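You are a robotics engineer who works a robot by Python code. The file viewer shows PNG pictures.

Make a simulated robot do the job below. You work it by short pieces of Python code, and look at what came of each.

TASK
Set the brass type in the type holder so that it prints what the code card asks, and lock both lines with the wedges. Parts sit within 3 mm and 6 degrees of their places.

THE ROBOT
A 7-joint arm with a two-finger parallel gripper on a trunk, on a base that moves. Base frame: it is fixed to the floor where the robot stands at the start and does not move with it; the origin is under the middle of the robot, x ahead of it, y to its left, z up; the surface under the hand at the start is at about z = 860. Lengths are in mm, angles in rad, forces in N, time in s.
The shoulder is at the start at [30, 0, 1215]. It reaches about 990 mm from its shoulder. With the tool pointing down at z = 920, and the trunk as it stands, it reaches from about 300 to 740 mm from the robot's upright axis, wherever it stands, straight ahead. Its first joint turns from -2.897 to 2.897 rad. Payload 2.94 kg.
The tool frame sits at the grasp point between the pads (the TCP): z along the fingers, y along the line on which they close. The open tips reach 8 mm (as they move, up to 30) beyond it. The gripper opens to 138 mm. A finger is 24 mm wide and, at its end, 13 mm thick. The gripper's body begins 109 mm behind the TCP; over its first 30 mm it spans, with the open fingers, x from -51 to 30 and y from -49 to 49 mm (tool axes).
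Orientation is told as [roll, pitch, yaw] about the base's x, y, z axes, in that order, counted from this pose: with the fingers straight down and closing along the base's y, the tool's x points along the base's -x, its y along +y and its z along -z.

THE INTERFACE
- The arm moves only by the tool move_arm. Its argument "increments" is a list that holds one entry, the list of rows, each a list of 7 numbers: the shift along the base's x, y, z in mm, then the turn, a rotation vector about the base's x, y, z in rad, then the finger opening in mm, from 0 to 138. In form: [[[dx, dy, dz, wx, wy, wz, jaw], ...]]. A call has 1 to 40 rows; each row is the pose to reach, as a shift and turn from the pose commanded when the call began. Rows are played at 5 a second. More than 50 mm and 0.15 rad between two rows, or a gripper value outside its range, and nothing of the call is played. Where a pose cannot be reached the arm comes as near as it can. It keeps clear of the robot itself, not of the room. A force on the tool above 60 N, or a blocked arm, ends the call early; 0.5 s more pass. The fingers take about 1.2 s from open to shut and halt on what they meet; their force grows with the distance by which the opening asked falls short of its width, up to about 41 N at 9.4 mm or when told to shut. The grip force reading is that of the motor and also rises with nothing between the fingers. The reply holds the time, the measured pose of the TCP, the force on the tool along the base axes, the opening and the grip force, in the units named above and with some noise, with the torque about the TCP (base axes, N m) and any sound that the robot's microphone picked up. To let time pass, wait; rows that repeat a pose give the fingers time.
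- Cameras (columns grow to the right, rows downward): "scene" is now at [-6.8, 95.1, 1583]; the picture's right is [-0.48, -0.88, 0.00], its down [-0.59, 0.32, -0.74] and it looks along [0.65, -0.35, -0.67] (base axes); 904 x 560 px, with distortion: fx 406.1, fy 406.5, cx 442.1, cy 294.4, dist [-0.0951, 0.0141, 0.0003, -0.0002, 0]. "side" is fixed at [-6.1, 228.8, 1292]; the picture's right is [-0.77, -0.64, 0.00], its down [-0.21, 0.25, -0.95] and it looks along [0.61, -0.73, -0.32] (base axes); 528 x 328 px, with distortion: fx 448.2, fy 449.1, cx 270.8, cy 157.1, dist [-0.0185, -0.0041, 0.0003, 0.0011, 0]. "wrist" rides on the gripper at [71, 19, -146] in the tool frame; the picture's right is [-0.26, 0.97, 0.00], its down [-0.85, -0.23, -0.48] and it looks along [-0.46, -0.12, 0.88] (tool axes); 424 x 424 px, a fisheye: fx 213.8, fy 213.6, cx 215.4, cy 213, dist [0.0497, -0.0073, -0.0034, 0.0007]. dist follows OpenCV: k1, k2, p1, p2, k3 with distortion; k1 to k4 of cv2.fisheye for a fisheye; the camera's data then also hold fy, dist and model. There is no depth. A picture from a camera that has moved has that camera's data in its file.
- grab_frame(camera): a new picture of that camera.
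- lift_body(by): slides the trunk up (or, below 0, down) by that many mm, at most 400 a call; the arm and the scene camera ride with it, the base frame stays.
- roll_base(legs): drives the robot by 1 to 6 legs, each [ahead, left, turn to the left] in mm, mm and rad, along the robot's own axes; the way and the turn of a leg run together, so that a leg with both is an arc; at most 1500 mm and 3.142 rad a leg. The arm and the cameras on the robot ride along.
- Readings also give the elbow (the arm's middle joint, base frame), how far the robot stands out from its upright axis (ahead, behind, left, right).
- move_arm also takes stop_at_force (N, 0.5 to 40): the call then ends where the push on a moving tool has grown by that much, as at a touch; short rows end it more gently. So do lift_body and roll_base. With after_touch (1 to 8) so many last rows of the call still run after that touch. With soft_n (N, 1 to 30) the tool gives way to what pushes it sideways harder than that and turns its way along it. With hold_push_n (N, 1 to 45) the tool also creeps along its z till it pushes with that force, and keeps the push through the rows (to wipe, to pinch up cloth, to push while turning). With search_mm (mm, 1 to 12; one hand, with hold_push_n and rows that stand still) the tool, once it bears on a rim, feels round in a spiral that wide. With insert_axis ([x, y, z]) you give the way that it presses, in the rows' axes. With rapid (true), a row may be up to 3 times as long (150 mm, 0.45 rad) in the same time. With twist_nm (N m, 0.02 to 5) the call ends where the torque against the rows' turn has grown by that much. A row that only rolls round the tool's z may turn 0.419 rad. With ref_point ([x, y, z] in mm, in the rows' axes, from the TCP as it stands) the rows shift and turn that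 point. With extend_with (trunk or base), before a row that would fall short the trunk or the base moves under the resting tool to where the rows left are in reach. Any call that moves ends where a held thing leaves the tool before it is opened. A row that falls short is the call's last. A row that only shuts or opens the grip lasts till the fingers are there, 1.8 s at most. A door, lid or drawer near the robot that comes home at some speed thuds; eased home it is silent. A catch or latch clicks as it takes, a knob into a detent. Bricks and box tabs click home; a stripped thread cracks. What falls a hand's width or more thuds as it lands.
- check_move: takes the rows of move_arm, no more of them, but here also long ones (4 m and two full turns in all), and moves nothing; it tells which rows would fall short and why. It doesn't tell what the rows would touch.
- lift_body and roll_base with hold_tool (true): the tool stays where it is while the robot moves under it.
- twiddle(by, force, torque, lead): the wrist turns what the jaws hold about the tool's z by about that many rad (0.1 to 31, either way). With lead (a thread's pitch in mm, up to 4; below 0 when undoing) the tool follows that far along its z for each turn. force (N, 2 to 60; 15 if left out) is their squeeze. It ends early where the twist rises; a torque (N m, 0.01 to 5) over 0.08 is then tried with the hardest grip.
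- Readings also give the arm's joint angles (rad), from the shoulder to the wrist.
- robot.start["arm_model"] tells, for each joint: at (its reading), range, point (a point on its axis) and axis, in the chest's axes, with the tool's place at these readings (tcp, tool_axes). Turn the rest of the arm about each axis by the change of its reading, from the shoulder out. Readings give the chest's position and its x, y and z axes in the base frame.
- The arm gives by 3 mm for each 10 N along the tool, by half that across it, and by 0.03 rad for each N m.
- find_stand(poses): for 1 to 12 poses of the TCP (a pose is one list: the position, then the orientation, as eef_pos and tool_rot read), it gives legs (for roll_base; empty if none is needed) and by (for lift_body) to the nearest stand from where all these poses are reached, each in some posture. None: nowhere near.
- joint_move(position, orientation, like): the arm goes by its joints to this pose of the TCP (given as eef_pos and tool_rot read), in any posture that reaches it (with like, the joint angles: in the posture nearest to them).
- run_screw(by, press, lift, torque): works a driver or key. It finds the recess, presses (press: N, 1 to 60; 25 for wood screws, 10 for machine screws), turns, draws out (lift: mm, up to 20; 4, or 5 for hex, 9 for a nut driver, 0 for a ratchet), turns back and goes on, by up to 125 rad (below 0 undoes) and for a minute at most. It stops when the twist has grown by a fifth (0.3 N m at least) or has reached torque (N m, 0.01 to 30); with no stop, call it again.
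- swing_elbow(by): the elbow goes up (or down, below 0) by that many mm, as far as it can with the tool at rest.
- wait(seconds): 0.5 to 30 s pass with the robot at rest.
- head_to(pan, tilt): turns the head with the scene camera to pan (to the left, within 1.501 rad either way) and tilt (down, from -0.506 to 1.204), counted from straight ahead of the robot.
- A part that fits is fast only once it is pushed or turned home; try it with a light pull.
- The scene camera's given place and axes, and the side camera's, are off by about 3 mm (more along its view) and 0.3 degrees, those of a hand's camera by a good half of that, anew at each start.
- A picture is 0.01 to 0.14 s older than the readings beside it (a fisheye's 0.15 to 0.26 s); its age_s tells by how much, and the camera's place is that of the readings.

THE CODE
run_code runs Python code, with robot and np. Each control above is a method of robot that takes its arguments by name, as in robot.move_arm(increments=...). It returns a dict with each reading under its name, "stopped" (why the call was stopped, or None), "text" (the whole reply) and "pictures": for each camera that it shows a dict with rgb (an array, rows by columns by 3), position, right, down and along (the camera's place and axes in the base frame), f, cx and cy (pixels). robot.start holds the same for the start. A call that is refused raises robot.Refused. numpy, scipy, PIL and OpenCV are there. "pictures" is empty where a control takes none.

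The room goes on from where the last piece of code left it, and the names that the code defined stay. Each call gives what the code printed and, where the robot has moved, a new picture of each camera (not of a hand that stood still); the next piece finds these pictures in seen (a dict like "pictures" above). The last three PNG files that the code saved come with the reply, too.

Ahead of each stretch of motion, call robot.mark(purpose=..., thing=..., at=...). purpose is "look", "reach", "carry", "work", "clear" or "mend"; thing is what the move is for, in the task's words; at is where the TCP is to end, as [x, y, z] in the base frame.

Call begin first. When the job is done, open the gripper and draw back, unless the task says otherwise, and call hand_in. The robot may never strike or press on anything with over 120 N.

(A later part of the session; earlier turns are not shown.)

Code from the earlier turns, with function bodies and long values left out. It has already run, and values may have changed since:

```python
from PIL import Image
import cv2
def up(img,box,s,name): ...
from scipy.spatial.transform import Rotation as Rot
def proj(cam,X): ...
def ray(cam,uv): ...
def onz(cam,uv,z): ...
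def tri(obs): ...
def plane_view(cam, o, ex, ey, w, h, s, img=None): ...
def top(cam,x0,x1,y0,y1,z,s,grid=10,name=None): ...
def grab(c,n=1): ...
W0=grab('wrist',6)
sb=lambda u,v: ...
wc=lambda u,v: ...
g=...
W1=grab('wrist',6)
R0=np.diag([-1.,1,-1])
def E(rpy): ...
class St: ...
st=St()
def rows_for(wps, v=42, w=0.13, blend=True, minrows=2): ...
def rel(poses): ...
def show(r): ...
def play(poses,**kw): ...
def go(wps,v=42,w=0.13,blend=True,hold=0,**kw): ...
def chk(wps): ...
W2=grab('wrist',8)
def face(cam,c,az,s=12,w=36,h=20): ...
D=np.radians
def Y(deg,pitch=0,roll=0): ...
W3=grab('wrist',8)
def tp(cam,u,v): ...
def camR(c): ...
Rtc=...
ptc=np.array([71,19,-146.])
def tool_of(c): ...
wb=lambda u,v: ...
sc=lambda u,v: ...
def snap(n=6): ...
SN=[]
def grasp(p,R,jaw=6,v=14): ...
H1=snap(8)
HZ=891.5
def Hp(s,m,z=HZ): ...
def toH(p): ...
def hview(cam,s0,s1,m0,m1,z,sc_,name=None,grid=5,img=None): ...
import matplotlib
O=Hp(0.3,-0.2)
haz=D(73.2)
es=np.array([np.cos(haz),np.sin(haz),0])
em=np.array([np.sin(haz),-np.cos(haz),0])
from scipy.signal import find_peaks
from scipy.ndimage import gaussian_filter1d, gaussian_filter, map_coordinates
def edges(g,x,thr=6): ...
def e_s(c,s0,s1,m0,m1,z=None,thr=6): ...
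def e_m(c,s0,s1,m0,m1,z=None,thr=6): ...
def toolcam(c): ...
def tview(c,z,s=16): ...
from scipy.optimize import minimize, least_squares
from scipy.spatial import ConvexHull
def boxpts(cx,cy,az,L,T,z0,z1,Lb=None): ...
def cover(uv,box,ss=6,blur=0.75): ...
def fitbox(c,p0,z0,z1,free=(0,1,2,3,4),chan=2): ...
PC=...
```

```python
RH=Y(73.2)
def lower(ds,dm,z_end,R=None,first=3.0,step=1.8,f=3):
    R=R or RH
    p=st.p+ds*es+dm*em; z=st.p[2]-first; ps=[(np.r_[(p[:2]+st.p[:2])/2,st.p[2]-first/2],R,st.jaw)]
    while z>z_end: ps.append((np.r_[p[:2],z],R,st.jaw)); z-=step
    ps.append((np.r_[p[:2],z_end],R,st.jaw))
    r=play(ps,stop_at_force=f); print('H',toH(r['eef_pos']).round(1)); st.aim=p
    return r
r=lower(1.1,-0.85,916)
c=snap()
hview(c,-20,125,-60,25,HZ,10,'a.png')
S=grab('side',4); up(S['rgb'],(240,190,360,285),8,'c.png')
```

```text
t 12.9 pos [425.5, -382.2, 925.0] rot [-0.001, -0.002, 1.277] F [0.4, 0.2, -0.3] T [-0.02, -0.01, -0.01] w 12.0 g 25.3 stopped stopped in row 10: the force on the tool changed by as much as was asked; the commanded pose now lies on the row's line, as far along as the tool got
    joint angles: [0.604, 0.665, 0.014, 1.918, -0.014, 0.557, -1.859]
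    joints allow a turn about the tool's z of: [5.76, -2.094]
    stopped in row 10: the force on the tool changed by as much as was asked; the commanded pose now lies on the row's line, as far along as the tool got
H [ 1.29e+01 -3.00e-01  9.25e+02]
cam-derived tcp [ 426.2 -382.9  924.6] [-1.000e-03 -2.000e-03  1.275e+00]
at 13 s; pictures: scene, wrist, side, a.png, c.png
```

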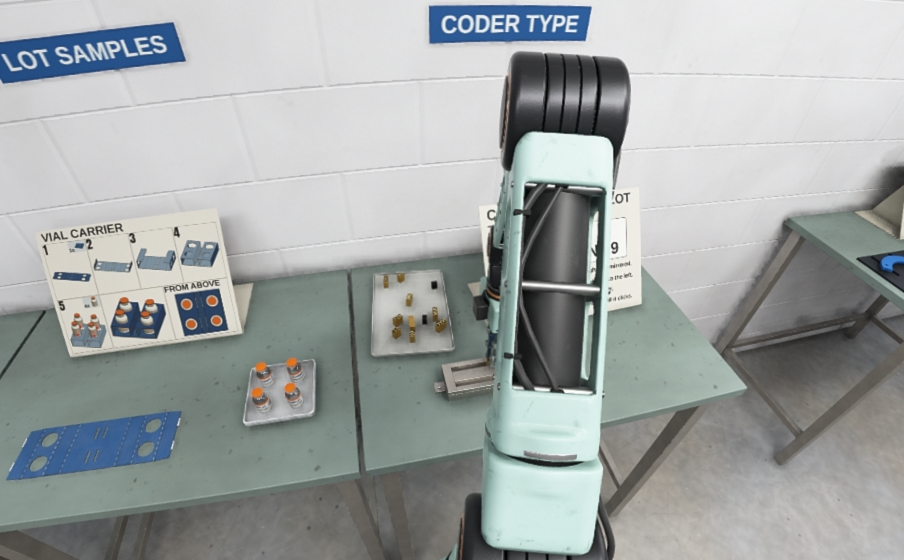

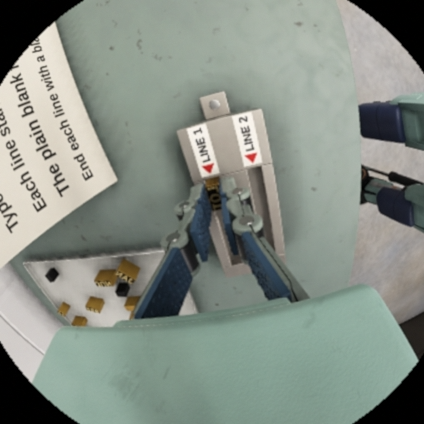

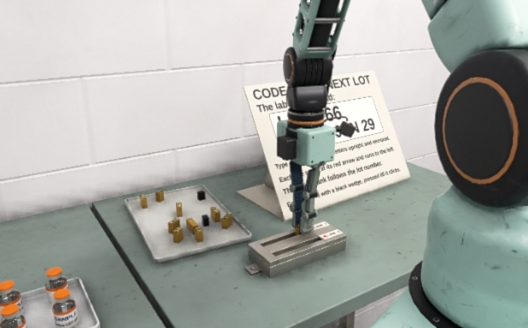

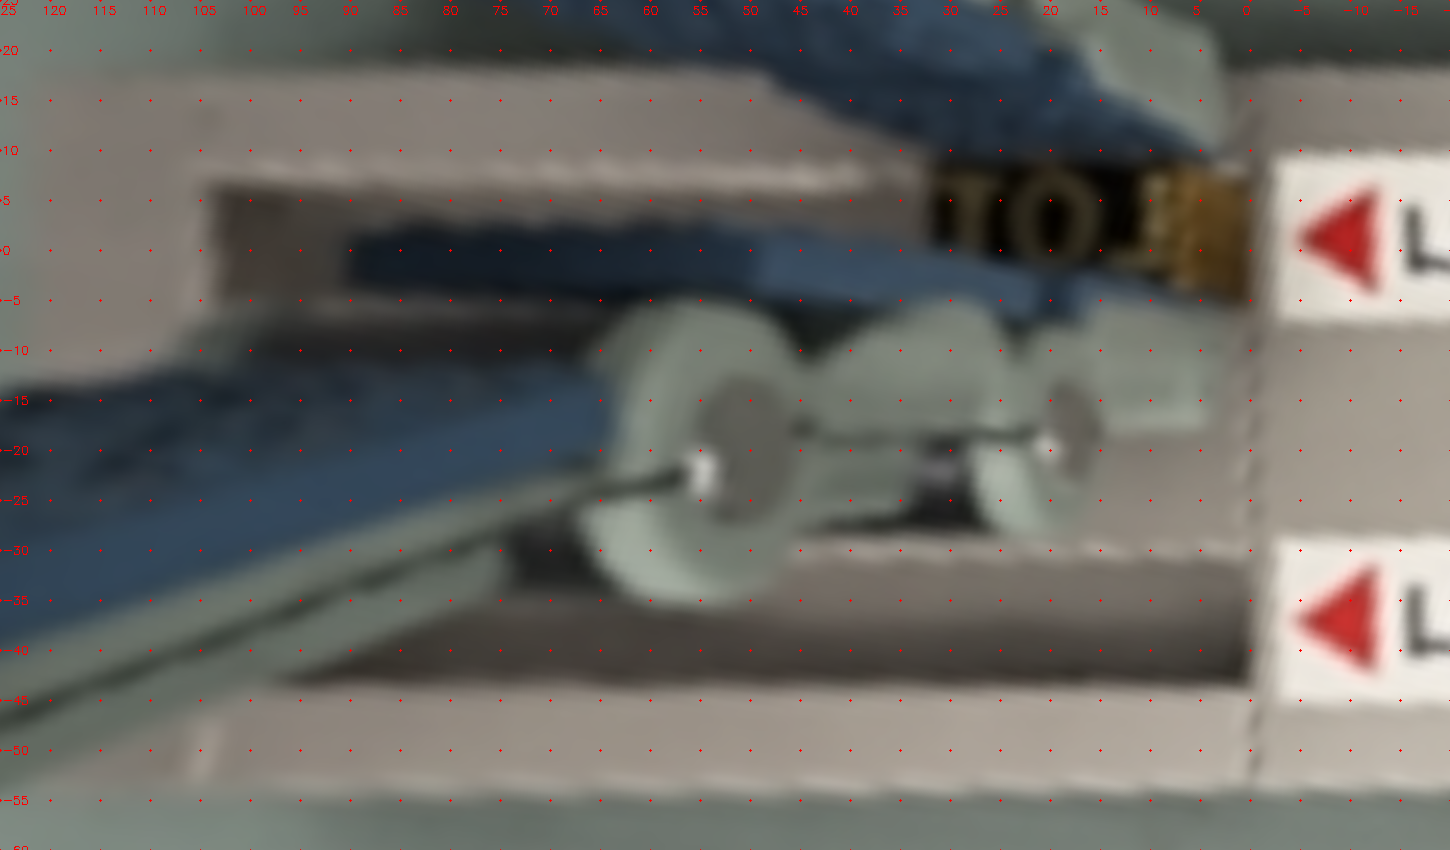

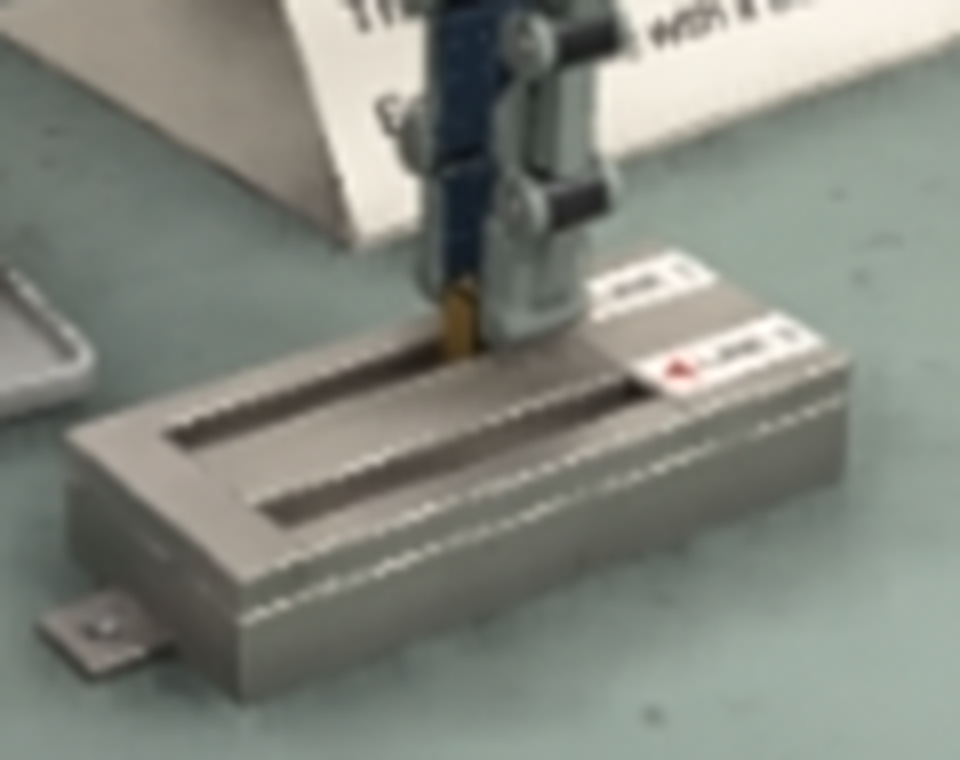

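```python
def moved(c,x):
    t=dict(c); piv=tool_of(c)[0]-[0,0,40]; Rr=Rot.from_rotvec([x[4] if len(x)>4 else 0,x[5] if len(x)>4 else 0,x[3]]).as_matrix()
    t['position']=piv+Rr@(c['position']-piv)+x[0]*es+x[1]*em+[0,0,x[2]]
    for k in ('right','down','along'): t[k]=Rr@c[k]
    return t
def samp(c,X,sig=0.6):
    key='g%.1f'%sig
    if key not in c: c[key]=gaussian_filter(c['rgbf'][...,1],sig)
    uv=proj(c,X); return map_coordinates(c[key],[uv[...,1],uv[...,0]],order=3)
sg,mg=np.meshgrid(np.arange(-47.,-1,0.7),np.arange(-53,15,0.7)); XG=O+sg[...,None]*es+mg[...,None]*em
def hp_(a): 
    a=np.log(a+10); return a-gaussian_filter(a,7)
def reg(c):
    x=np.zeros(4); Tm=hp_(samp(H1,XG)); samp(c,XG)
    def res(x):
        a=hp_(samp(moved(c,x*[1,1,1,.01]),XG)); a=a*(a*Tm).sum()/(a*a).sum()
        return np.r_[(a-Tm).ravel(),0.1*x[2],0.3*x[3]]
    s=least_squares(res,x+1e-3,diff_step=None,loss='soft_l1',f_scale=0.1)
    t=moved(c,s.x*[1,1,1,.01]); p,Rt=tool_of(t)
    print('reg',s.x.round(2),'rms',round(np.sqrt(np.mean(s.fun**2)),3),'TCP in holder',toH(p).round(2),'at 40:',toH(p+40*Rt[:,2]).round(2),'yaw',round(np.degrees(Rot.from_matrix(Rt@R0).as_euler('xyz')[2]),2))
    return t
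np.set_printoptions(suppress=True,linewidth=160)
reg(H1); t=reg(c)
for z in (891.5,885,883,881,879,860): print(z,((proj(S,Hp(122.5,-55.3,z))+.5-[240,190])*10).round())
Image.fromarray(np.hstack([tview(H1,17.7),tview(c,17.7)])).save('c.png')
```

```text
reg [ 0.  0. -0. -0.] rms 0.0 TCP in holder [ 11.24   0.94 939.35] at 40: [ 11.38   0.92 899.35] yaw 73.87
reg [-0.   -0.01 -0.   -0.  ] rms 0.103 TCP in holder [ 12.46   0.54 924.63] at 40: [ 12.53   0.56 884.63] yaw 73.07
891.5 [311. 727.]
885 [311. 761.]
883 [311. 772.]
881 [311. 783.]
879 [311. 793.]
860 [311. 892.]
at 13 s; pictures: c.png
```

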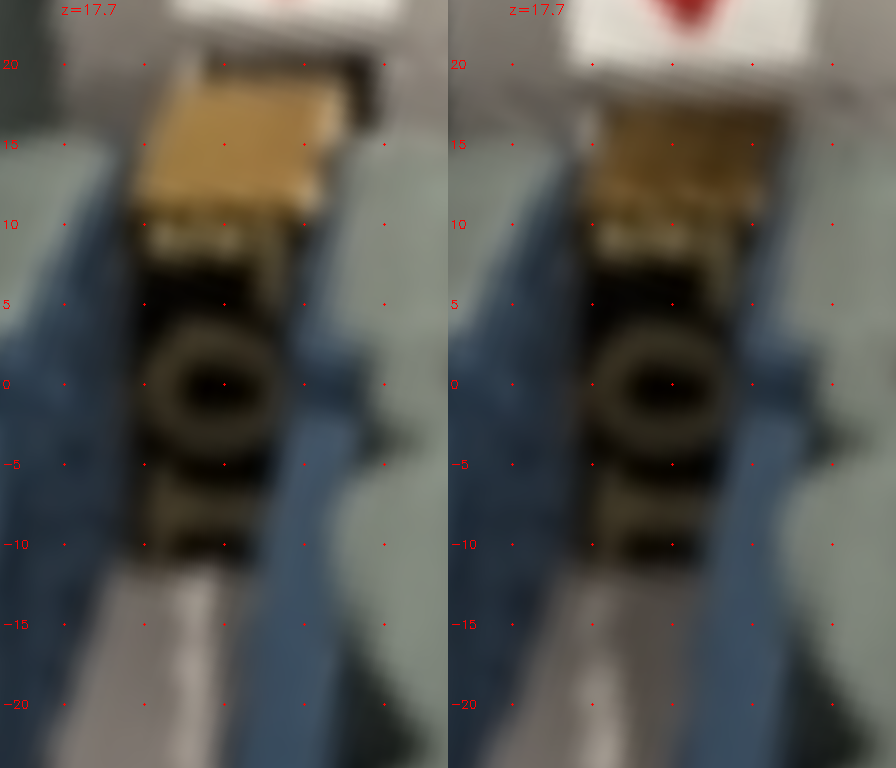

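```python
def reg(c,x0=None):
    Tm=hp_(samp(H1,XG)); samp(c,XG); x0=np.zeros(4) if x0 is None else np.array(x0,float)
    def res(x):
        x=x+x0
        a=hp_(samp(moved(c,x*[1,1,1,.01]),XG)); a=a*np.sqrt((Tm*Tm).sum()/(a*a).sum())
        return np.r_[(a-Tm).ravel(),0.1*x[2],0.3*x[3]]
    best=min(((np.sum(res(np.array([a,b,0,0.]))**2),a,b) for a in np.arange(-3,3.1,1) for b in np.arange(-3,3.1,1)))
    x=np.array([best[1],best[2],0,0.])
    for it in range(12):
        r0=res(x); J=np.array([(res(x+d)-res(x-d))/0.2 for d in np.eye(4)*0.1]).T; w=1/np.sqrt(1+(r0/0.08)**2)
        x=x-np.linalg.lstsq(J*w[:,None],r0*w,rcond=None)[0]
    t=moved(c,(x+x0)*[1,1,1,.01]); p,Rt=tool_of(t)
    print('reg',(x+x0).round(2),'rms',round(np.sqrt(np.mean(res(x)**2)),3),'TCP in holder',toH(p).round(2),'at 40:',toH(p+40*Rt[:,2]).round(2),'yaw',round(np.degrees(Rot.from_matrix(Rt@R0).as_euler('xyz')[2]),2))
    return t
t=reg(c)
st.p=np.r_[st.aim[:2],924.6]
robot.mark(purpose="work",thing="LOT type",at=(st.p-[0,0,2.5]).tolist())
r=play([(st.p-[0,0,d],RH,6) for d in (1.2,2.5,2.5,2.5)])
c=snap(); t=reg(c)
```

```text
reg [-0.16 -1.26  0.29 -0.08] rms 0.027 TCP in holder [ 12.3   -0.71 924.93] at 40: [ 12.37  -0.69 884.93] yaw 73.03
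t 13.8 pos [427.0, -381.4, 924.9] rot [-0.001, -0.002, 1.277] F [-0.1, 0.5, 5.7] T [0.0, -0.01, 0.01] w 12.0 g 25.6 stopped None
    mean force: [-0.65, 0.07, 4.94]
    joint angles: [0.602, 0.667, 0.014, 1.918, -0.014, 0.557, -1.857]
    joints allow a turn about the tool's z of: [5.76, -2.094]
    err [1.  0.8 2.8] [ 0.002 -0.002 -0.001]
cam-derived tcp [ 426.9 -381.3  925.4] [ 0.    -0.001  1.273]
reg [-0.92 -1.26 -0.48  0.14] rms 0.028 TCP in holder [ 13.22  -0.48 924.89] at 40: [ 13.27  -0.48 884.89] yaw 73.03
at 14 s; pictures: scene, wrist, side
```

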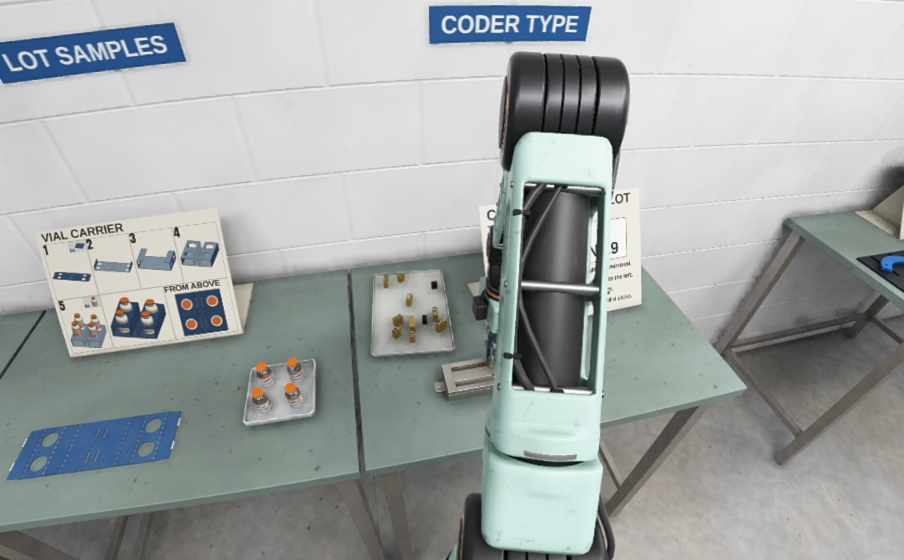

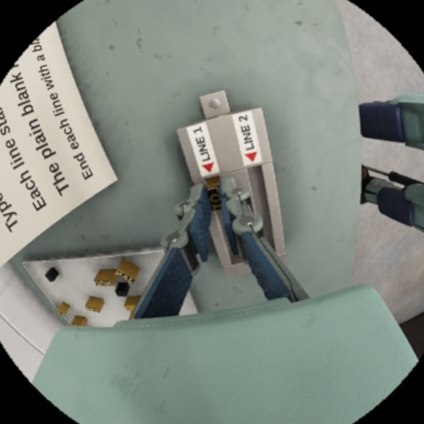

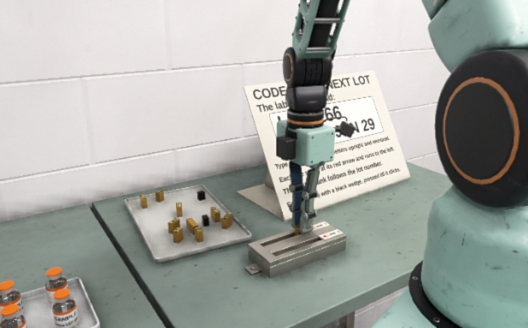

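```python
C1=grab('scene',1)
TL,e=tri([(C1,(479,205)),(S,(244,85))]); print(TL.round(),e)
BL,e=tri([(C1,(491,335)),(S,(284,221))]); print(BL.round(),e)
TR,e=tri([(C1,(639,187)),(S,(374,71))]); print(TR.round(),e)
cardpts=np.array([BL+a*(TL-BL)+b*(TR-TL) for a in np.linspace(0,1,25) for b in np.linspace(0,1,25)])
def clear(poses):
    m=[1e9,1e9]
    for p,R,j in poses:
        Rt=R.as_matrix()@R0; L=(cardpts-p)@Rt
        m[0]=min(m[0],np.linalg.norm(L-[80,21,-160],axis=1).min()-35)
        m[1]=min(m[1],np.linalg.norm(L-np.clip(L,[-55,-55,-300],[45,55,45]),axis=1).min())
    print('card clearance cam, body',np.round(m))
p0=st.p-0.9*es+[0,0,2.4]
wp=[(p0+[0,0,35],RH,26),([560,-305,962],Y(105),26),([700,-314,955],Y(140),26),([704.3,-315.6,930],Y(141),26)]
clear(rows_for(wp)); chk(wp); chk([([704.3,-315.6,907],Y(141),26)])
```

```text
[ 668. -485. 1124.] [array([0.1, 0.2]), array([-0.2, -0.2])]
[ 522. -446.  857.] [array([0.2, 0.3]), array([-0.3, -0.2])]
[ 568. -896. 1119.] [array([-0.2,  0.1]), array([ 0.2, -0.1])]
card clearance cam, body [60. 54.]
every row is in reach
every row is in reach
at 14 s; pictures: scene, wrist, side
```

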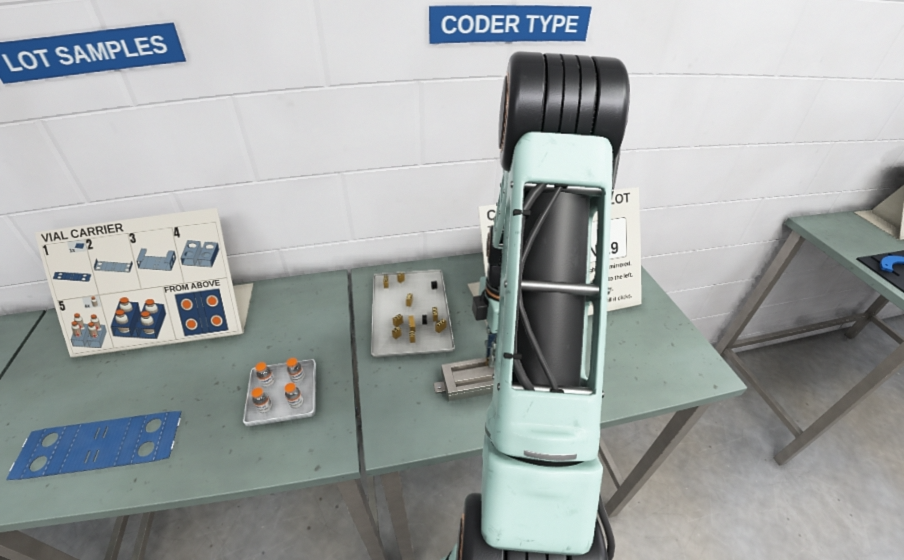

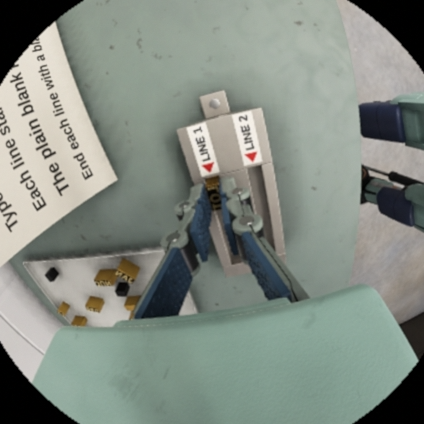

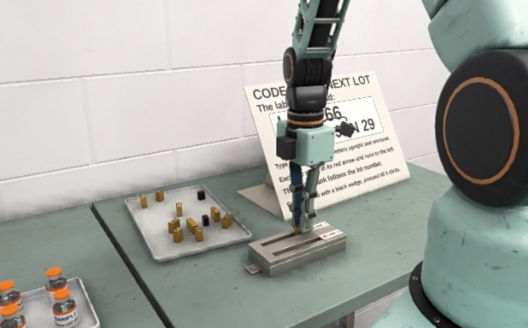

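```python
def path_from(p,R,jaw,wps,**kw):
    sv=(st.p,st.R,st.jaw); st.p,st.R,st.jaw=np.array(p,float),R,jaw
    try: return rows_for(wps,**kw)
    finally: st.p,st.R,st.jaw=sv
def lift_go(wps,up_=(6,18),hold=1,**kw):
    ps=[(st.p+[0,0,u],st.R,st.jaw) for u in up_]
    ps+=path_from(*ps[-1],wps,**kw); clear(ps)
    return play(ps+[ps[-1]]*hold)
def release(p=None,jaw=24):
    ps=[] if p is None else [(p,st.R,st.jaw)]
    p=st.p if p is None else p
    return play(ps+[(p,st.R,jaw)])
robot.mark(purpose="clear",thing="LOT type",at=p0.tolist())
release(p0)
robot.mark(purpose="reach",thing="266 type",at=[704.3,-315.6,907])
r=lift_go([(st.p+[8,4,38],RH,24),([560,-315,962],Y(105),24),([700,-314,952],Y(140),24),([704.3,-315.6,926],Y(141),24)])
c=snap()
top(c,660,840,-420,-240,889,7,20,'a.png')
Image.fromarray(np.hstack([tview(c,st.p[2]-889.3),tview(c,28)])).save('b.png')
S=grab('side',4); up(S['rgb'],(240,190,360,285),8,'c.png')
```

```text
t 14.5 pos [426.0, -383.0, 925.7] rot [-0.001, -0.002, 1.277] F [0.0, 0.9, -0.7] T [0.02, 0.02, -0.02] w 24.1 g 0.1 stopped None
    joint angles: [0.606, 0.665, 0.016, 1.92, -0.014, 0.557, -1.861]
    joints allow a turn about the tool's z of: [5.76, -2.094]
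    err [0.3 0.1 1.2] [ 0.002 -0.002 -0.001]
card clearance cam, body [55. 53.]
t 17.9 pos [705.7, -315.9, 927.7] rot [0.003, -0.003, 2.464] F [-0.7, -0.2, -0.5] T [0.0, -0.02, 0.0] w 24.1 g 0.1 stopped None
    joint angles: [0.379, 1.267, 0.298, 0.691, -0.307, 1.215, -2.639]
    joints allow a turn about the tool's z of: [5.934, -0.349]
    err [ 1.4 -0.3  1.7] [-0.     0.004  0.003]
cam-derived tcp [ 705.1 -315.7  926.2] [ 0.003 -0.002  2.461]
at 18 s; pictures: scene, wrist, side, a.png, b.png, c.png
```

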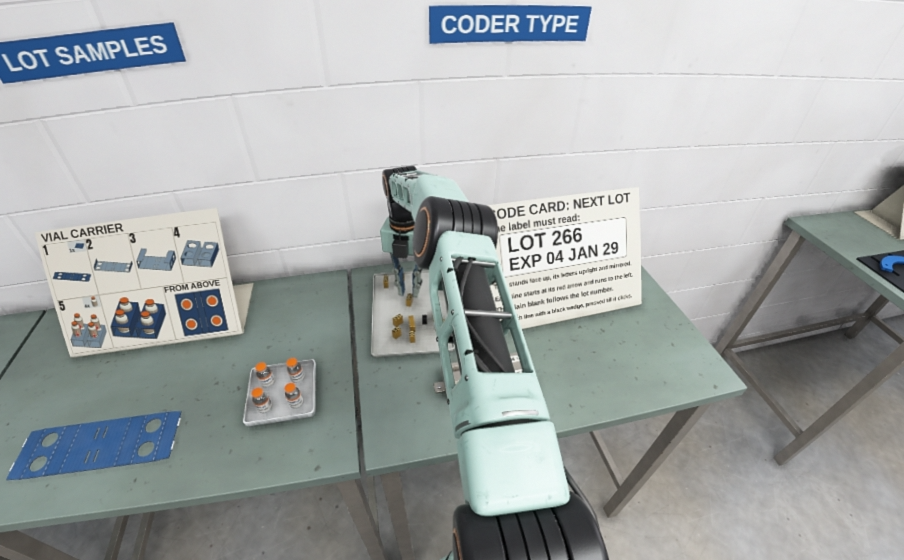

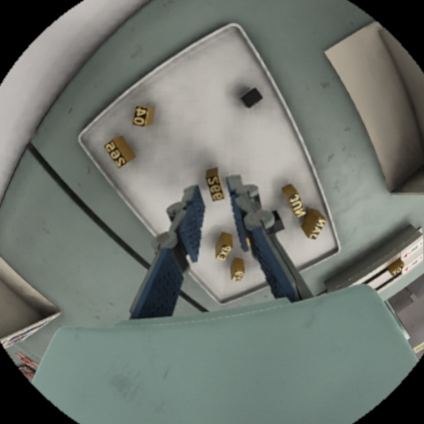

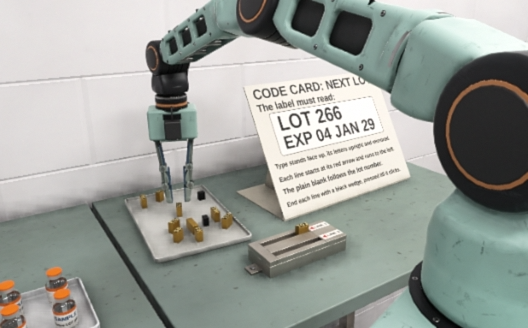

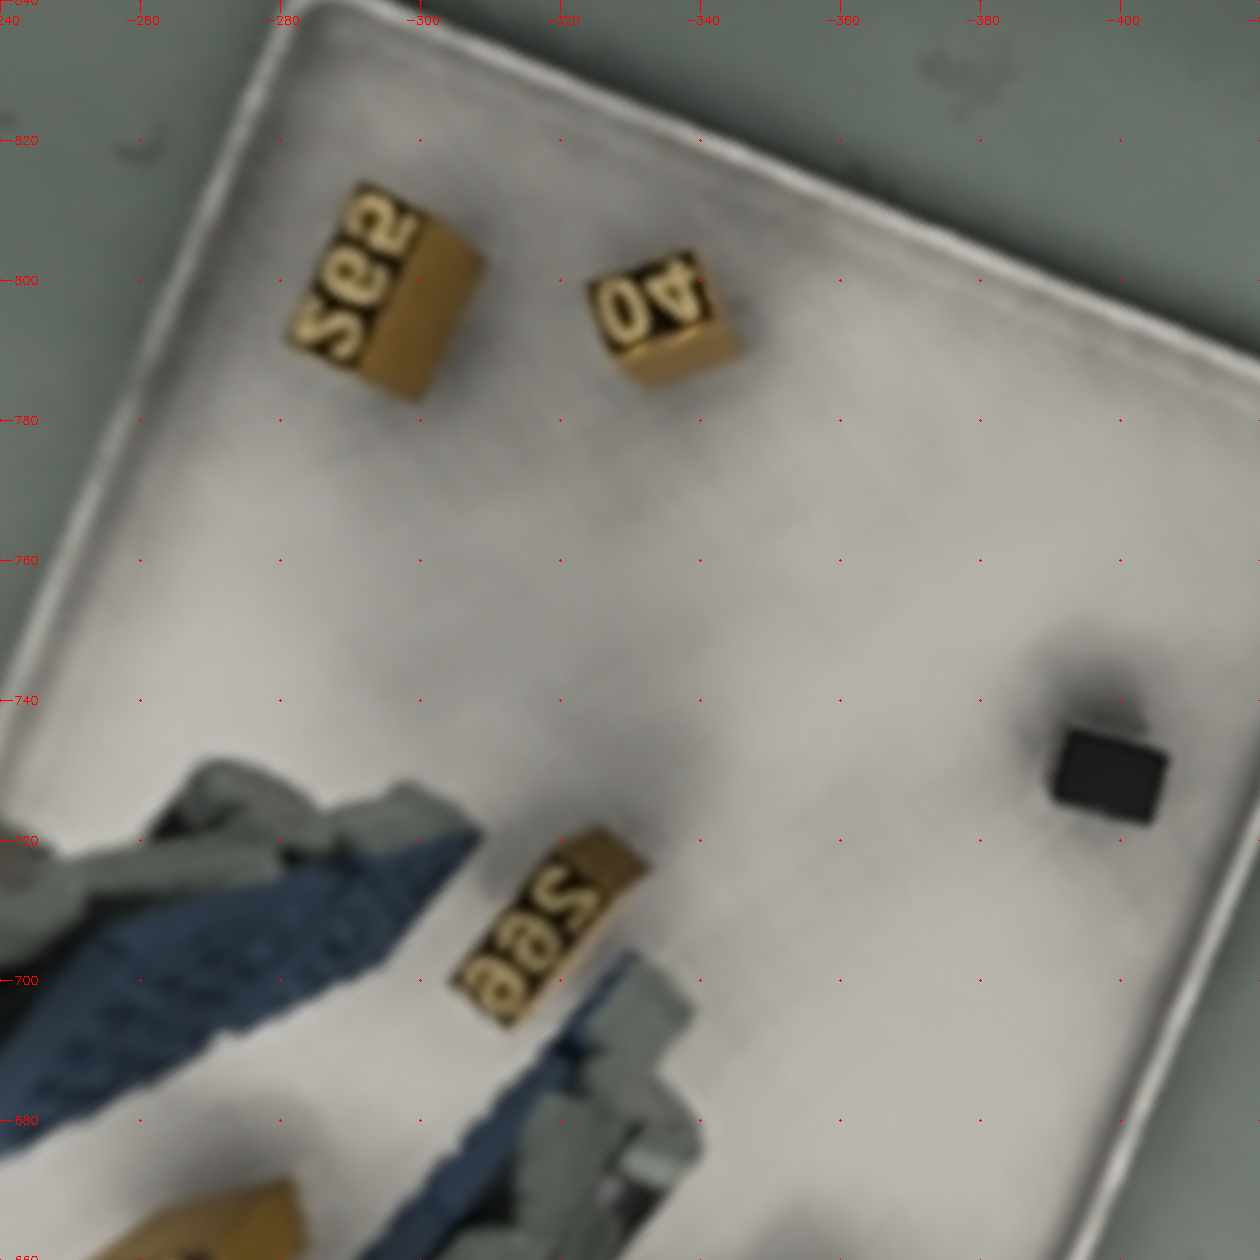

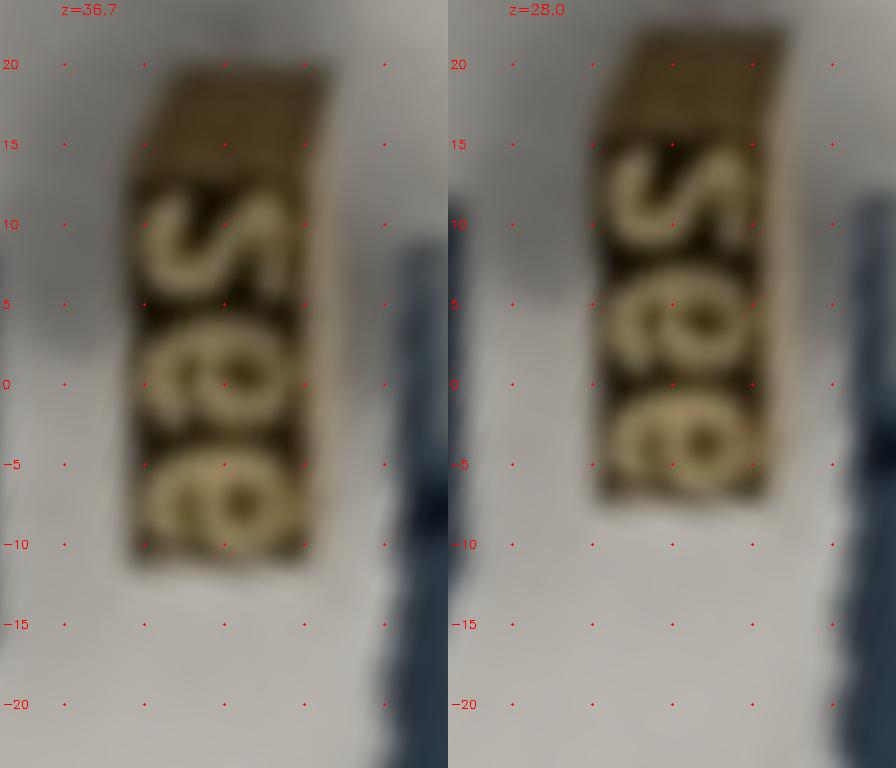

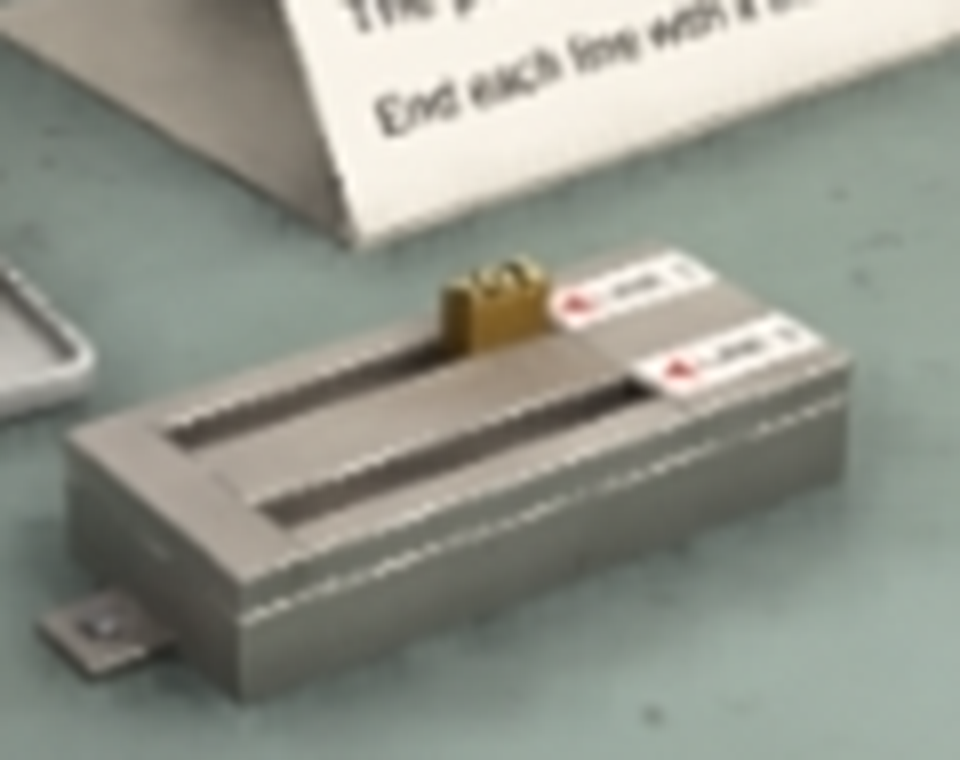

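```python
W5=c
r=grasp(st.p+[-0.3,0.3,-19.5],Y(141))
c=snap(); G2=c
assert 10.5<r['width']<13.5
tgt=Hp(38.3,0.4,938)
robot.mark(purpose="carry",thing="266 type",at=Hp(38.3,0.4,925).tolist())
r=lift_go([(st.p+[-8,0,52],Y(140),6),([560,-320,972],Y(105),6),(Hp(50,6,968),Y(74),6),(Hp(40.3,0.4,954),RH,6)])
c=snap(); t=reg(c)
hview(t,-20,125,-60,25,HZ,10,'a.png')
Image.fromarray(np.hstack([tview(c,17.7),tview(c,41),tview(c,tool_of(t)[0][2]-907.5)])).save('b.png')
```

```text
t 19.9 pos [704.4, -314.6, 906.0] rot [0.003, -0.003, 2.463] F [-0.6, 0.5, -0.5] T [0.01, -0.02, -0.06] w 12.1 g 23.9 stopped None
    mean force: [-0.04, -0.05, -0.04]
    joint angles: [0.377, 1.293, 0.295, 0.698, -0.311, 1.183, -2.635]
    joints allow a turn about the tool's z of: [5.934, -0.349]
    err [ 0.4  0.7 -0.5] [-0.     0.004  0.002]
cam-derived tcp [ 704.3 -314.   906.7] [ 0.004 -0.002  2.46 ]
card clearance cam, body [53. 70.]
t 23.3 pos [434.9, -355.9, 954.1] rot [0.002, 0.006, 1.282] F [-0.3, 0.1, -0.6] T [-0.02, -0.03, 0.02] w 12.1 g 24.1 stopped None
    joint angles: [0.559, 0.588, 0.037, 1.946, -0.044, 0.611, -1.773]
    joints allow a turn about the tool's z of: [5.76, -2.094]
    err [0.8 0.3 0.1] [-0.005  0.004  0.004]
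cam-derived tcp [ 435.1 -354.9  955.1] [0.003 0.006 1.278]
reg [-0.94 -2.   -1.44 -0.14] rms 0.026 TCP in holder [ 40.93  -1.03 953.65] at 40: [ 40.67  -1.17 913.65] yaw 73.15
at 23 s; pictures: scene, wrist, side, a.png, b.png
```

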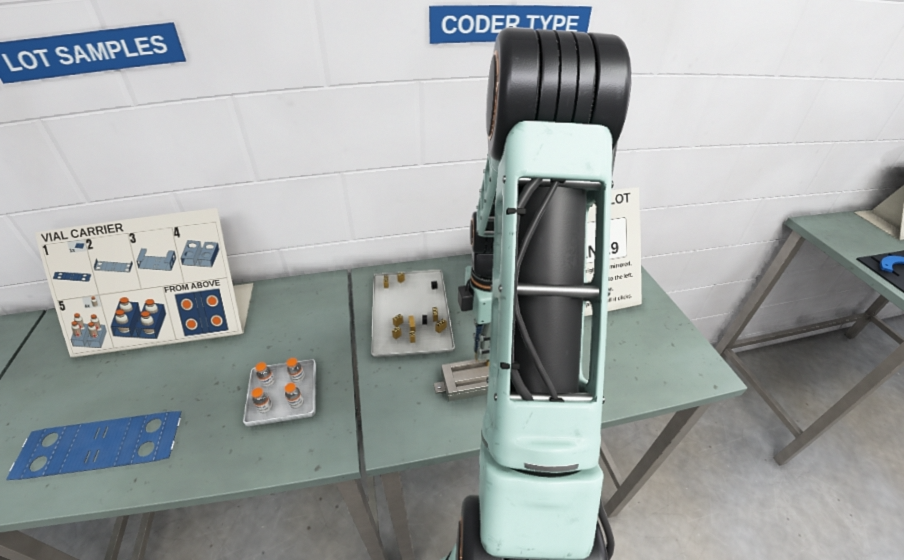

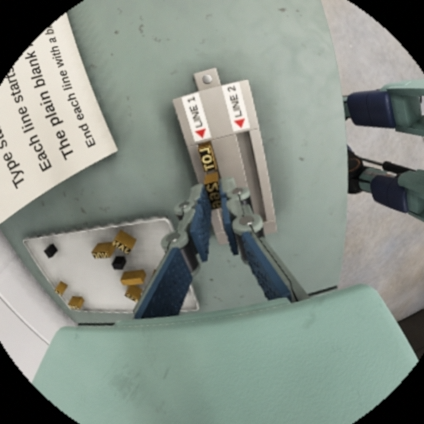

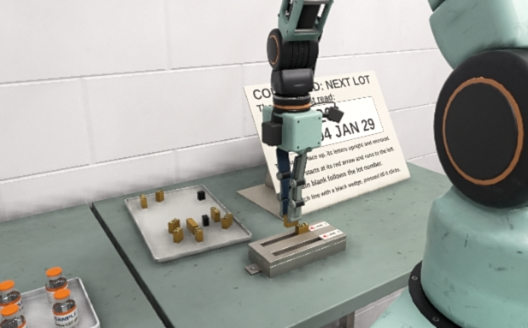

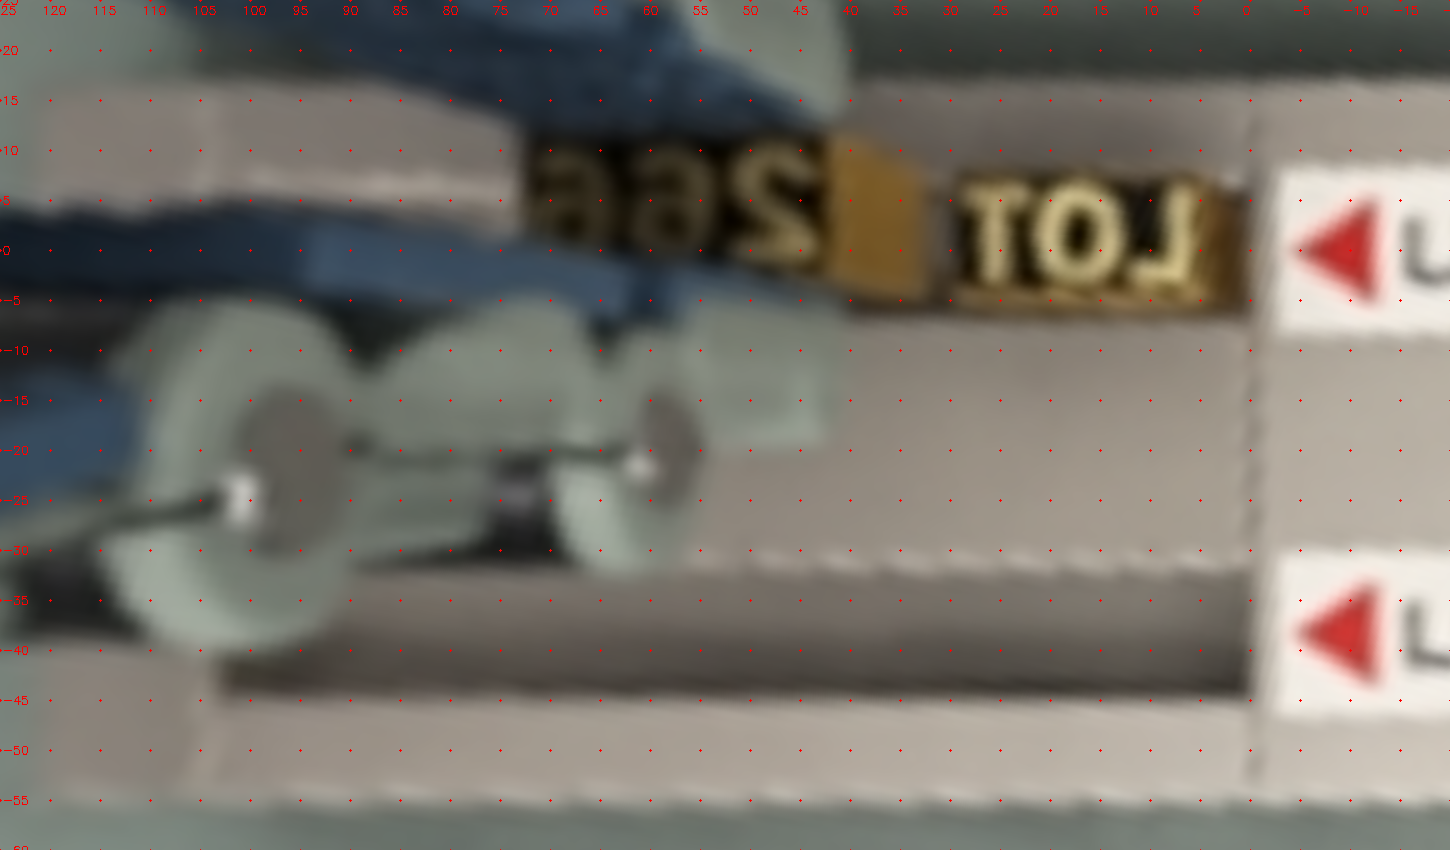

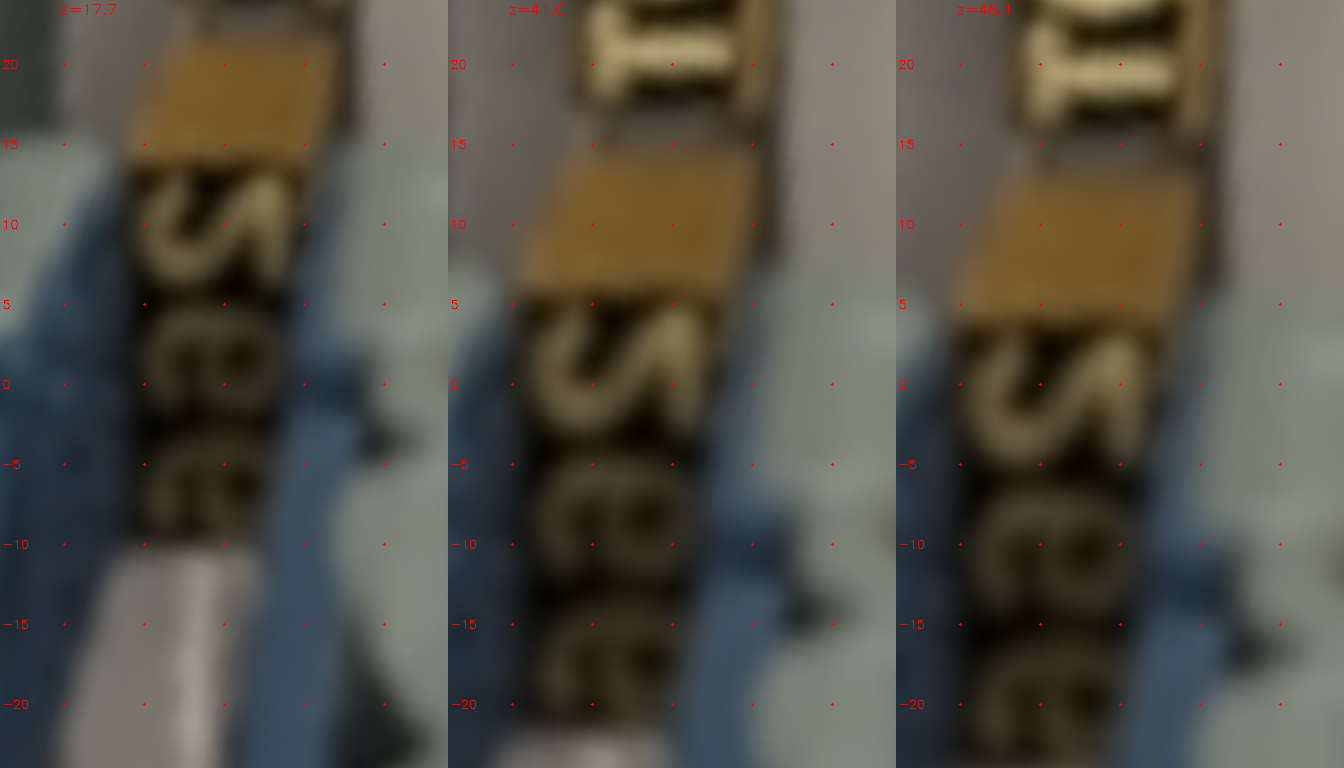

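```python
def tip(t,d=40):
    p,Rt=tool_of(t); return toH(p+d*Rt[:,2])
def down_to(ds,dm,z,R=None,f=4,step=4.5):
    R=R or st.R; p=st.p+ds*es+dm*em; n=max(2,int(np.ceil((st.p[2]-z)/step)))
    return play([(np.r_[p[:2],zz],R,st.jaw) for zz in np.linspace(st.p[2]-2,z,n)],stop_at_force=f)
def seat(ds,dm,z_end,f=4,step=2.0):
    p=st.p+ds*es+dm*em; n=max(2,int(np.ceil((st.p[2]-z_end)/step)))+1
    ps=[(np.r_[p[:2],zz],st.R,st.jaw) for zz in np.linspace(st.p[2]-1,z_end,n)]
    r=play(ps,stop_at_force=f)
    if r['stopped']: st.p=np.r_[p[:2],r['eef_pos'][2]]
    return r
r=down_to(0,1.1,937)
c=snap(); t=reg(c); q=tip(t)
if not r['stopped']:
    r=seat(np.clip(40.3-q[0],-1,1),np.clip(-q[1],-1.2,1.2),923.0)
    c=snap(); t=reg(c)
hview(t,-20,125,-60,25,907.5,10,'a.png')
S=grab('side',4); up(S['rgb'],(240,190,360,285),8,'c.png')
```

```text
t 24.5 pos [435.1, -355.2, 937.3] rot [0.002, 0.004, 1.282] F [1.1, -0.3, -1.0] T [-0.01, 0.03, -0.02] w 12.1 g 24.2 stopped None
    joint angles: [0.557, 0.632, 0.035, 1.943, -0.047, 0.572, -1.77]
    joints allow a turn about the tool's z of: [5.76, -2.094]
    err [-0.1  1.3  0.3] [-0.003  0.003  0.004]
cam-derived tcp [ 435.4 -356.3  936.1] [0.005 0.006 1.28 ]
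reg [ 0.55 -1.31  1.05 -0.24] rms 0.03 TCP in holder [ 41.08   0.35 937.14] at 40: [ 40.85   0.15 897.14] yaw 73.21
t 26.9 pos [434.2, -356.8, 923.6] rot [0.002, 0.004, 1.282] F [-0.8, 0.5, -0.1] T [0.0, 0.0, 0.01] w 12.1 g 24.2 stopped stopped in row 8: the force on the tool changed by as much as was asked; the commanded pose now lies on the row's line, as far along as the tool got
    joint angles: [0.56, 0.658, 0.035, 1.943, -0.051, 0.546, -1.77]
    joints allow a turn about the tool's z of: [5.76, -2.094]
    stopped in row 8: the force on the tool changed by as much as was asked; the commanded pose now lies on the row's line, as far along as the tool got
cam-derived tcp [ 434.2 -356.4  924.3] [0.004 0.005 1.278]
reg [-0.41 -1.    0.03  0.03] rms 0.034 TCP in holder [ 39.7   -0.48 924.34] at 40: [ 39.52  -0.63 884.34] yaw 73.22
at 27 s; pictures: scene, wrist, side, a.png, c.png
```

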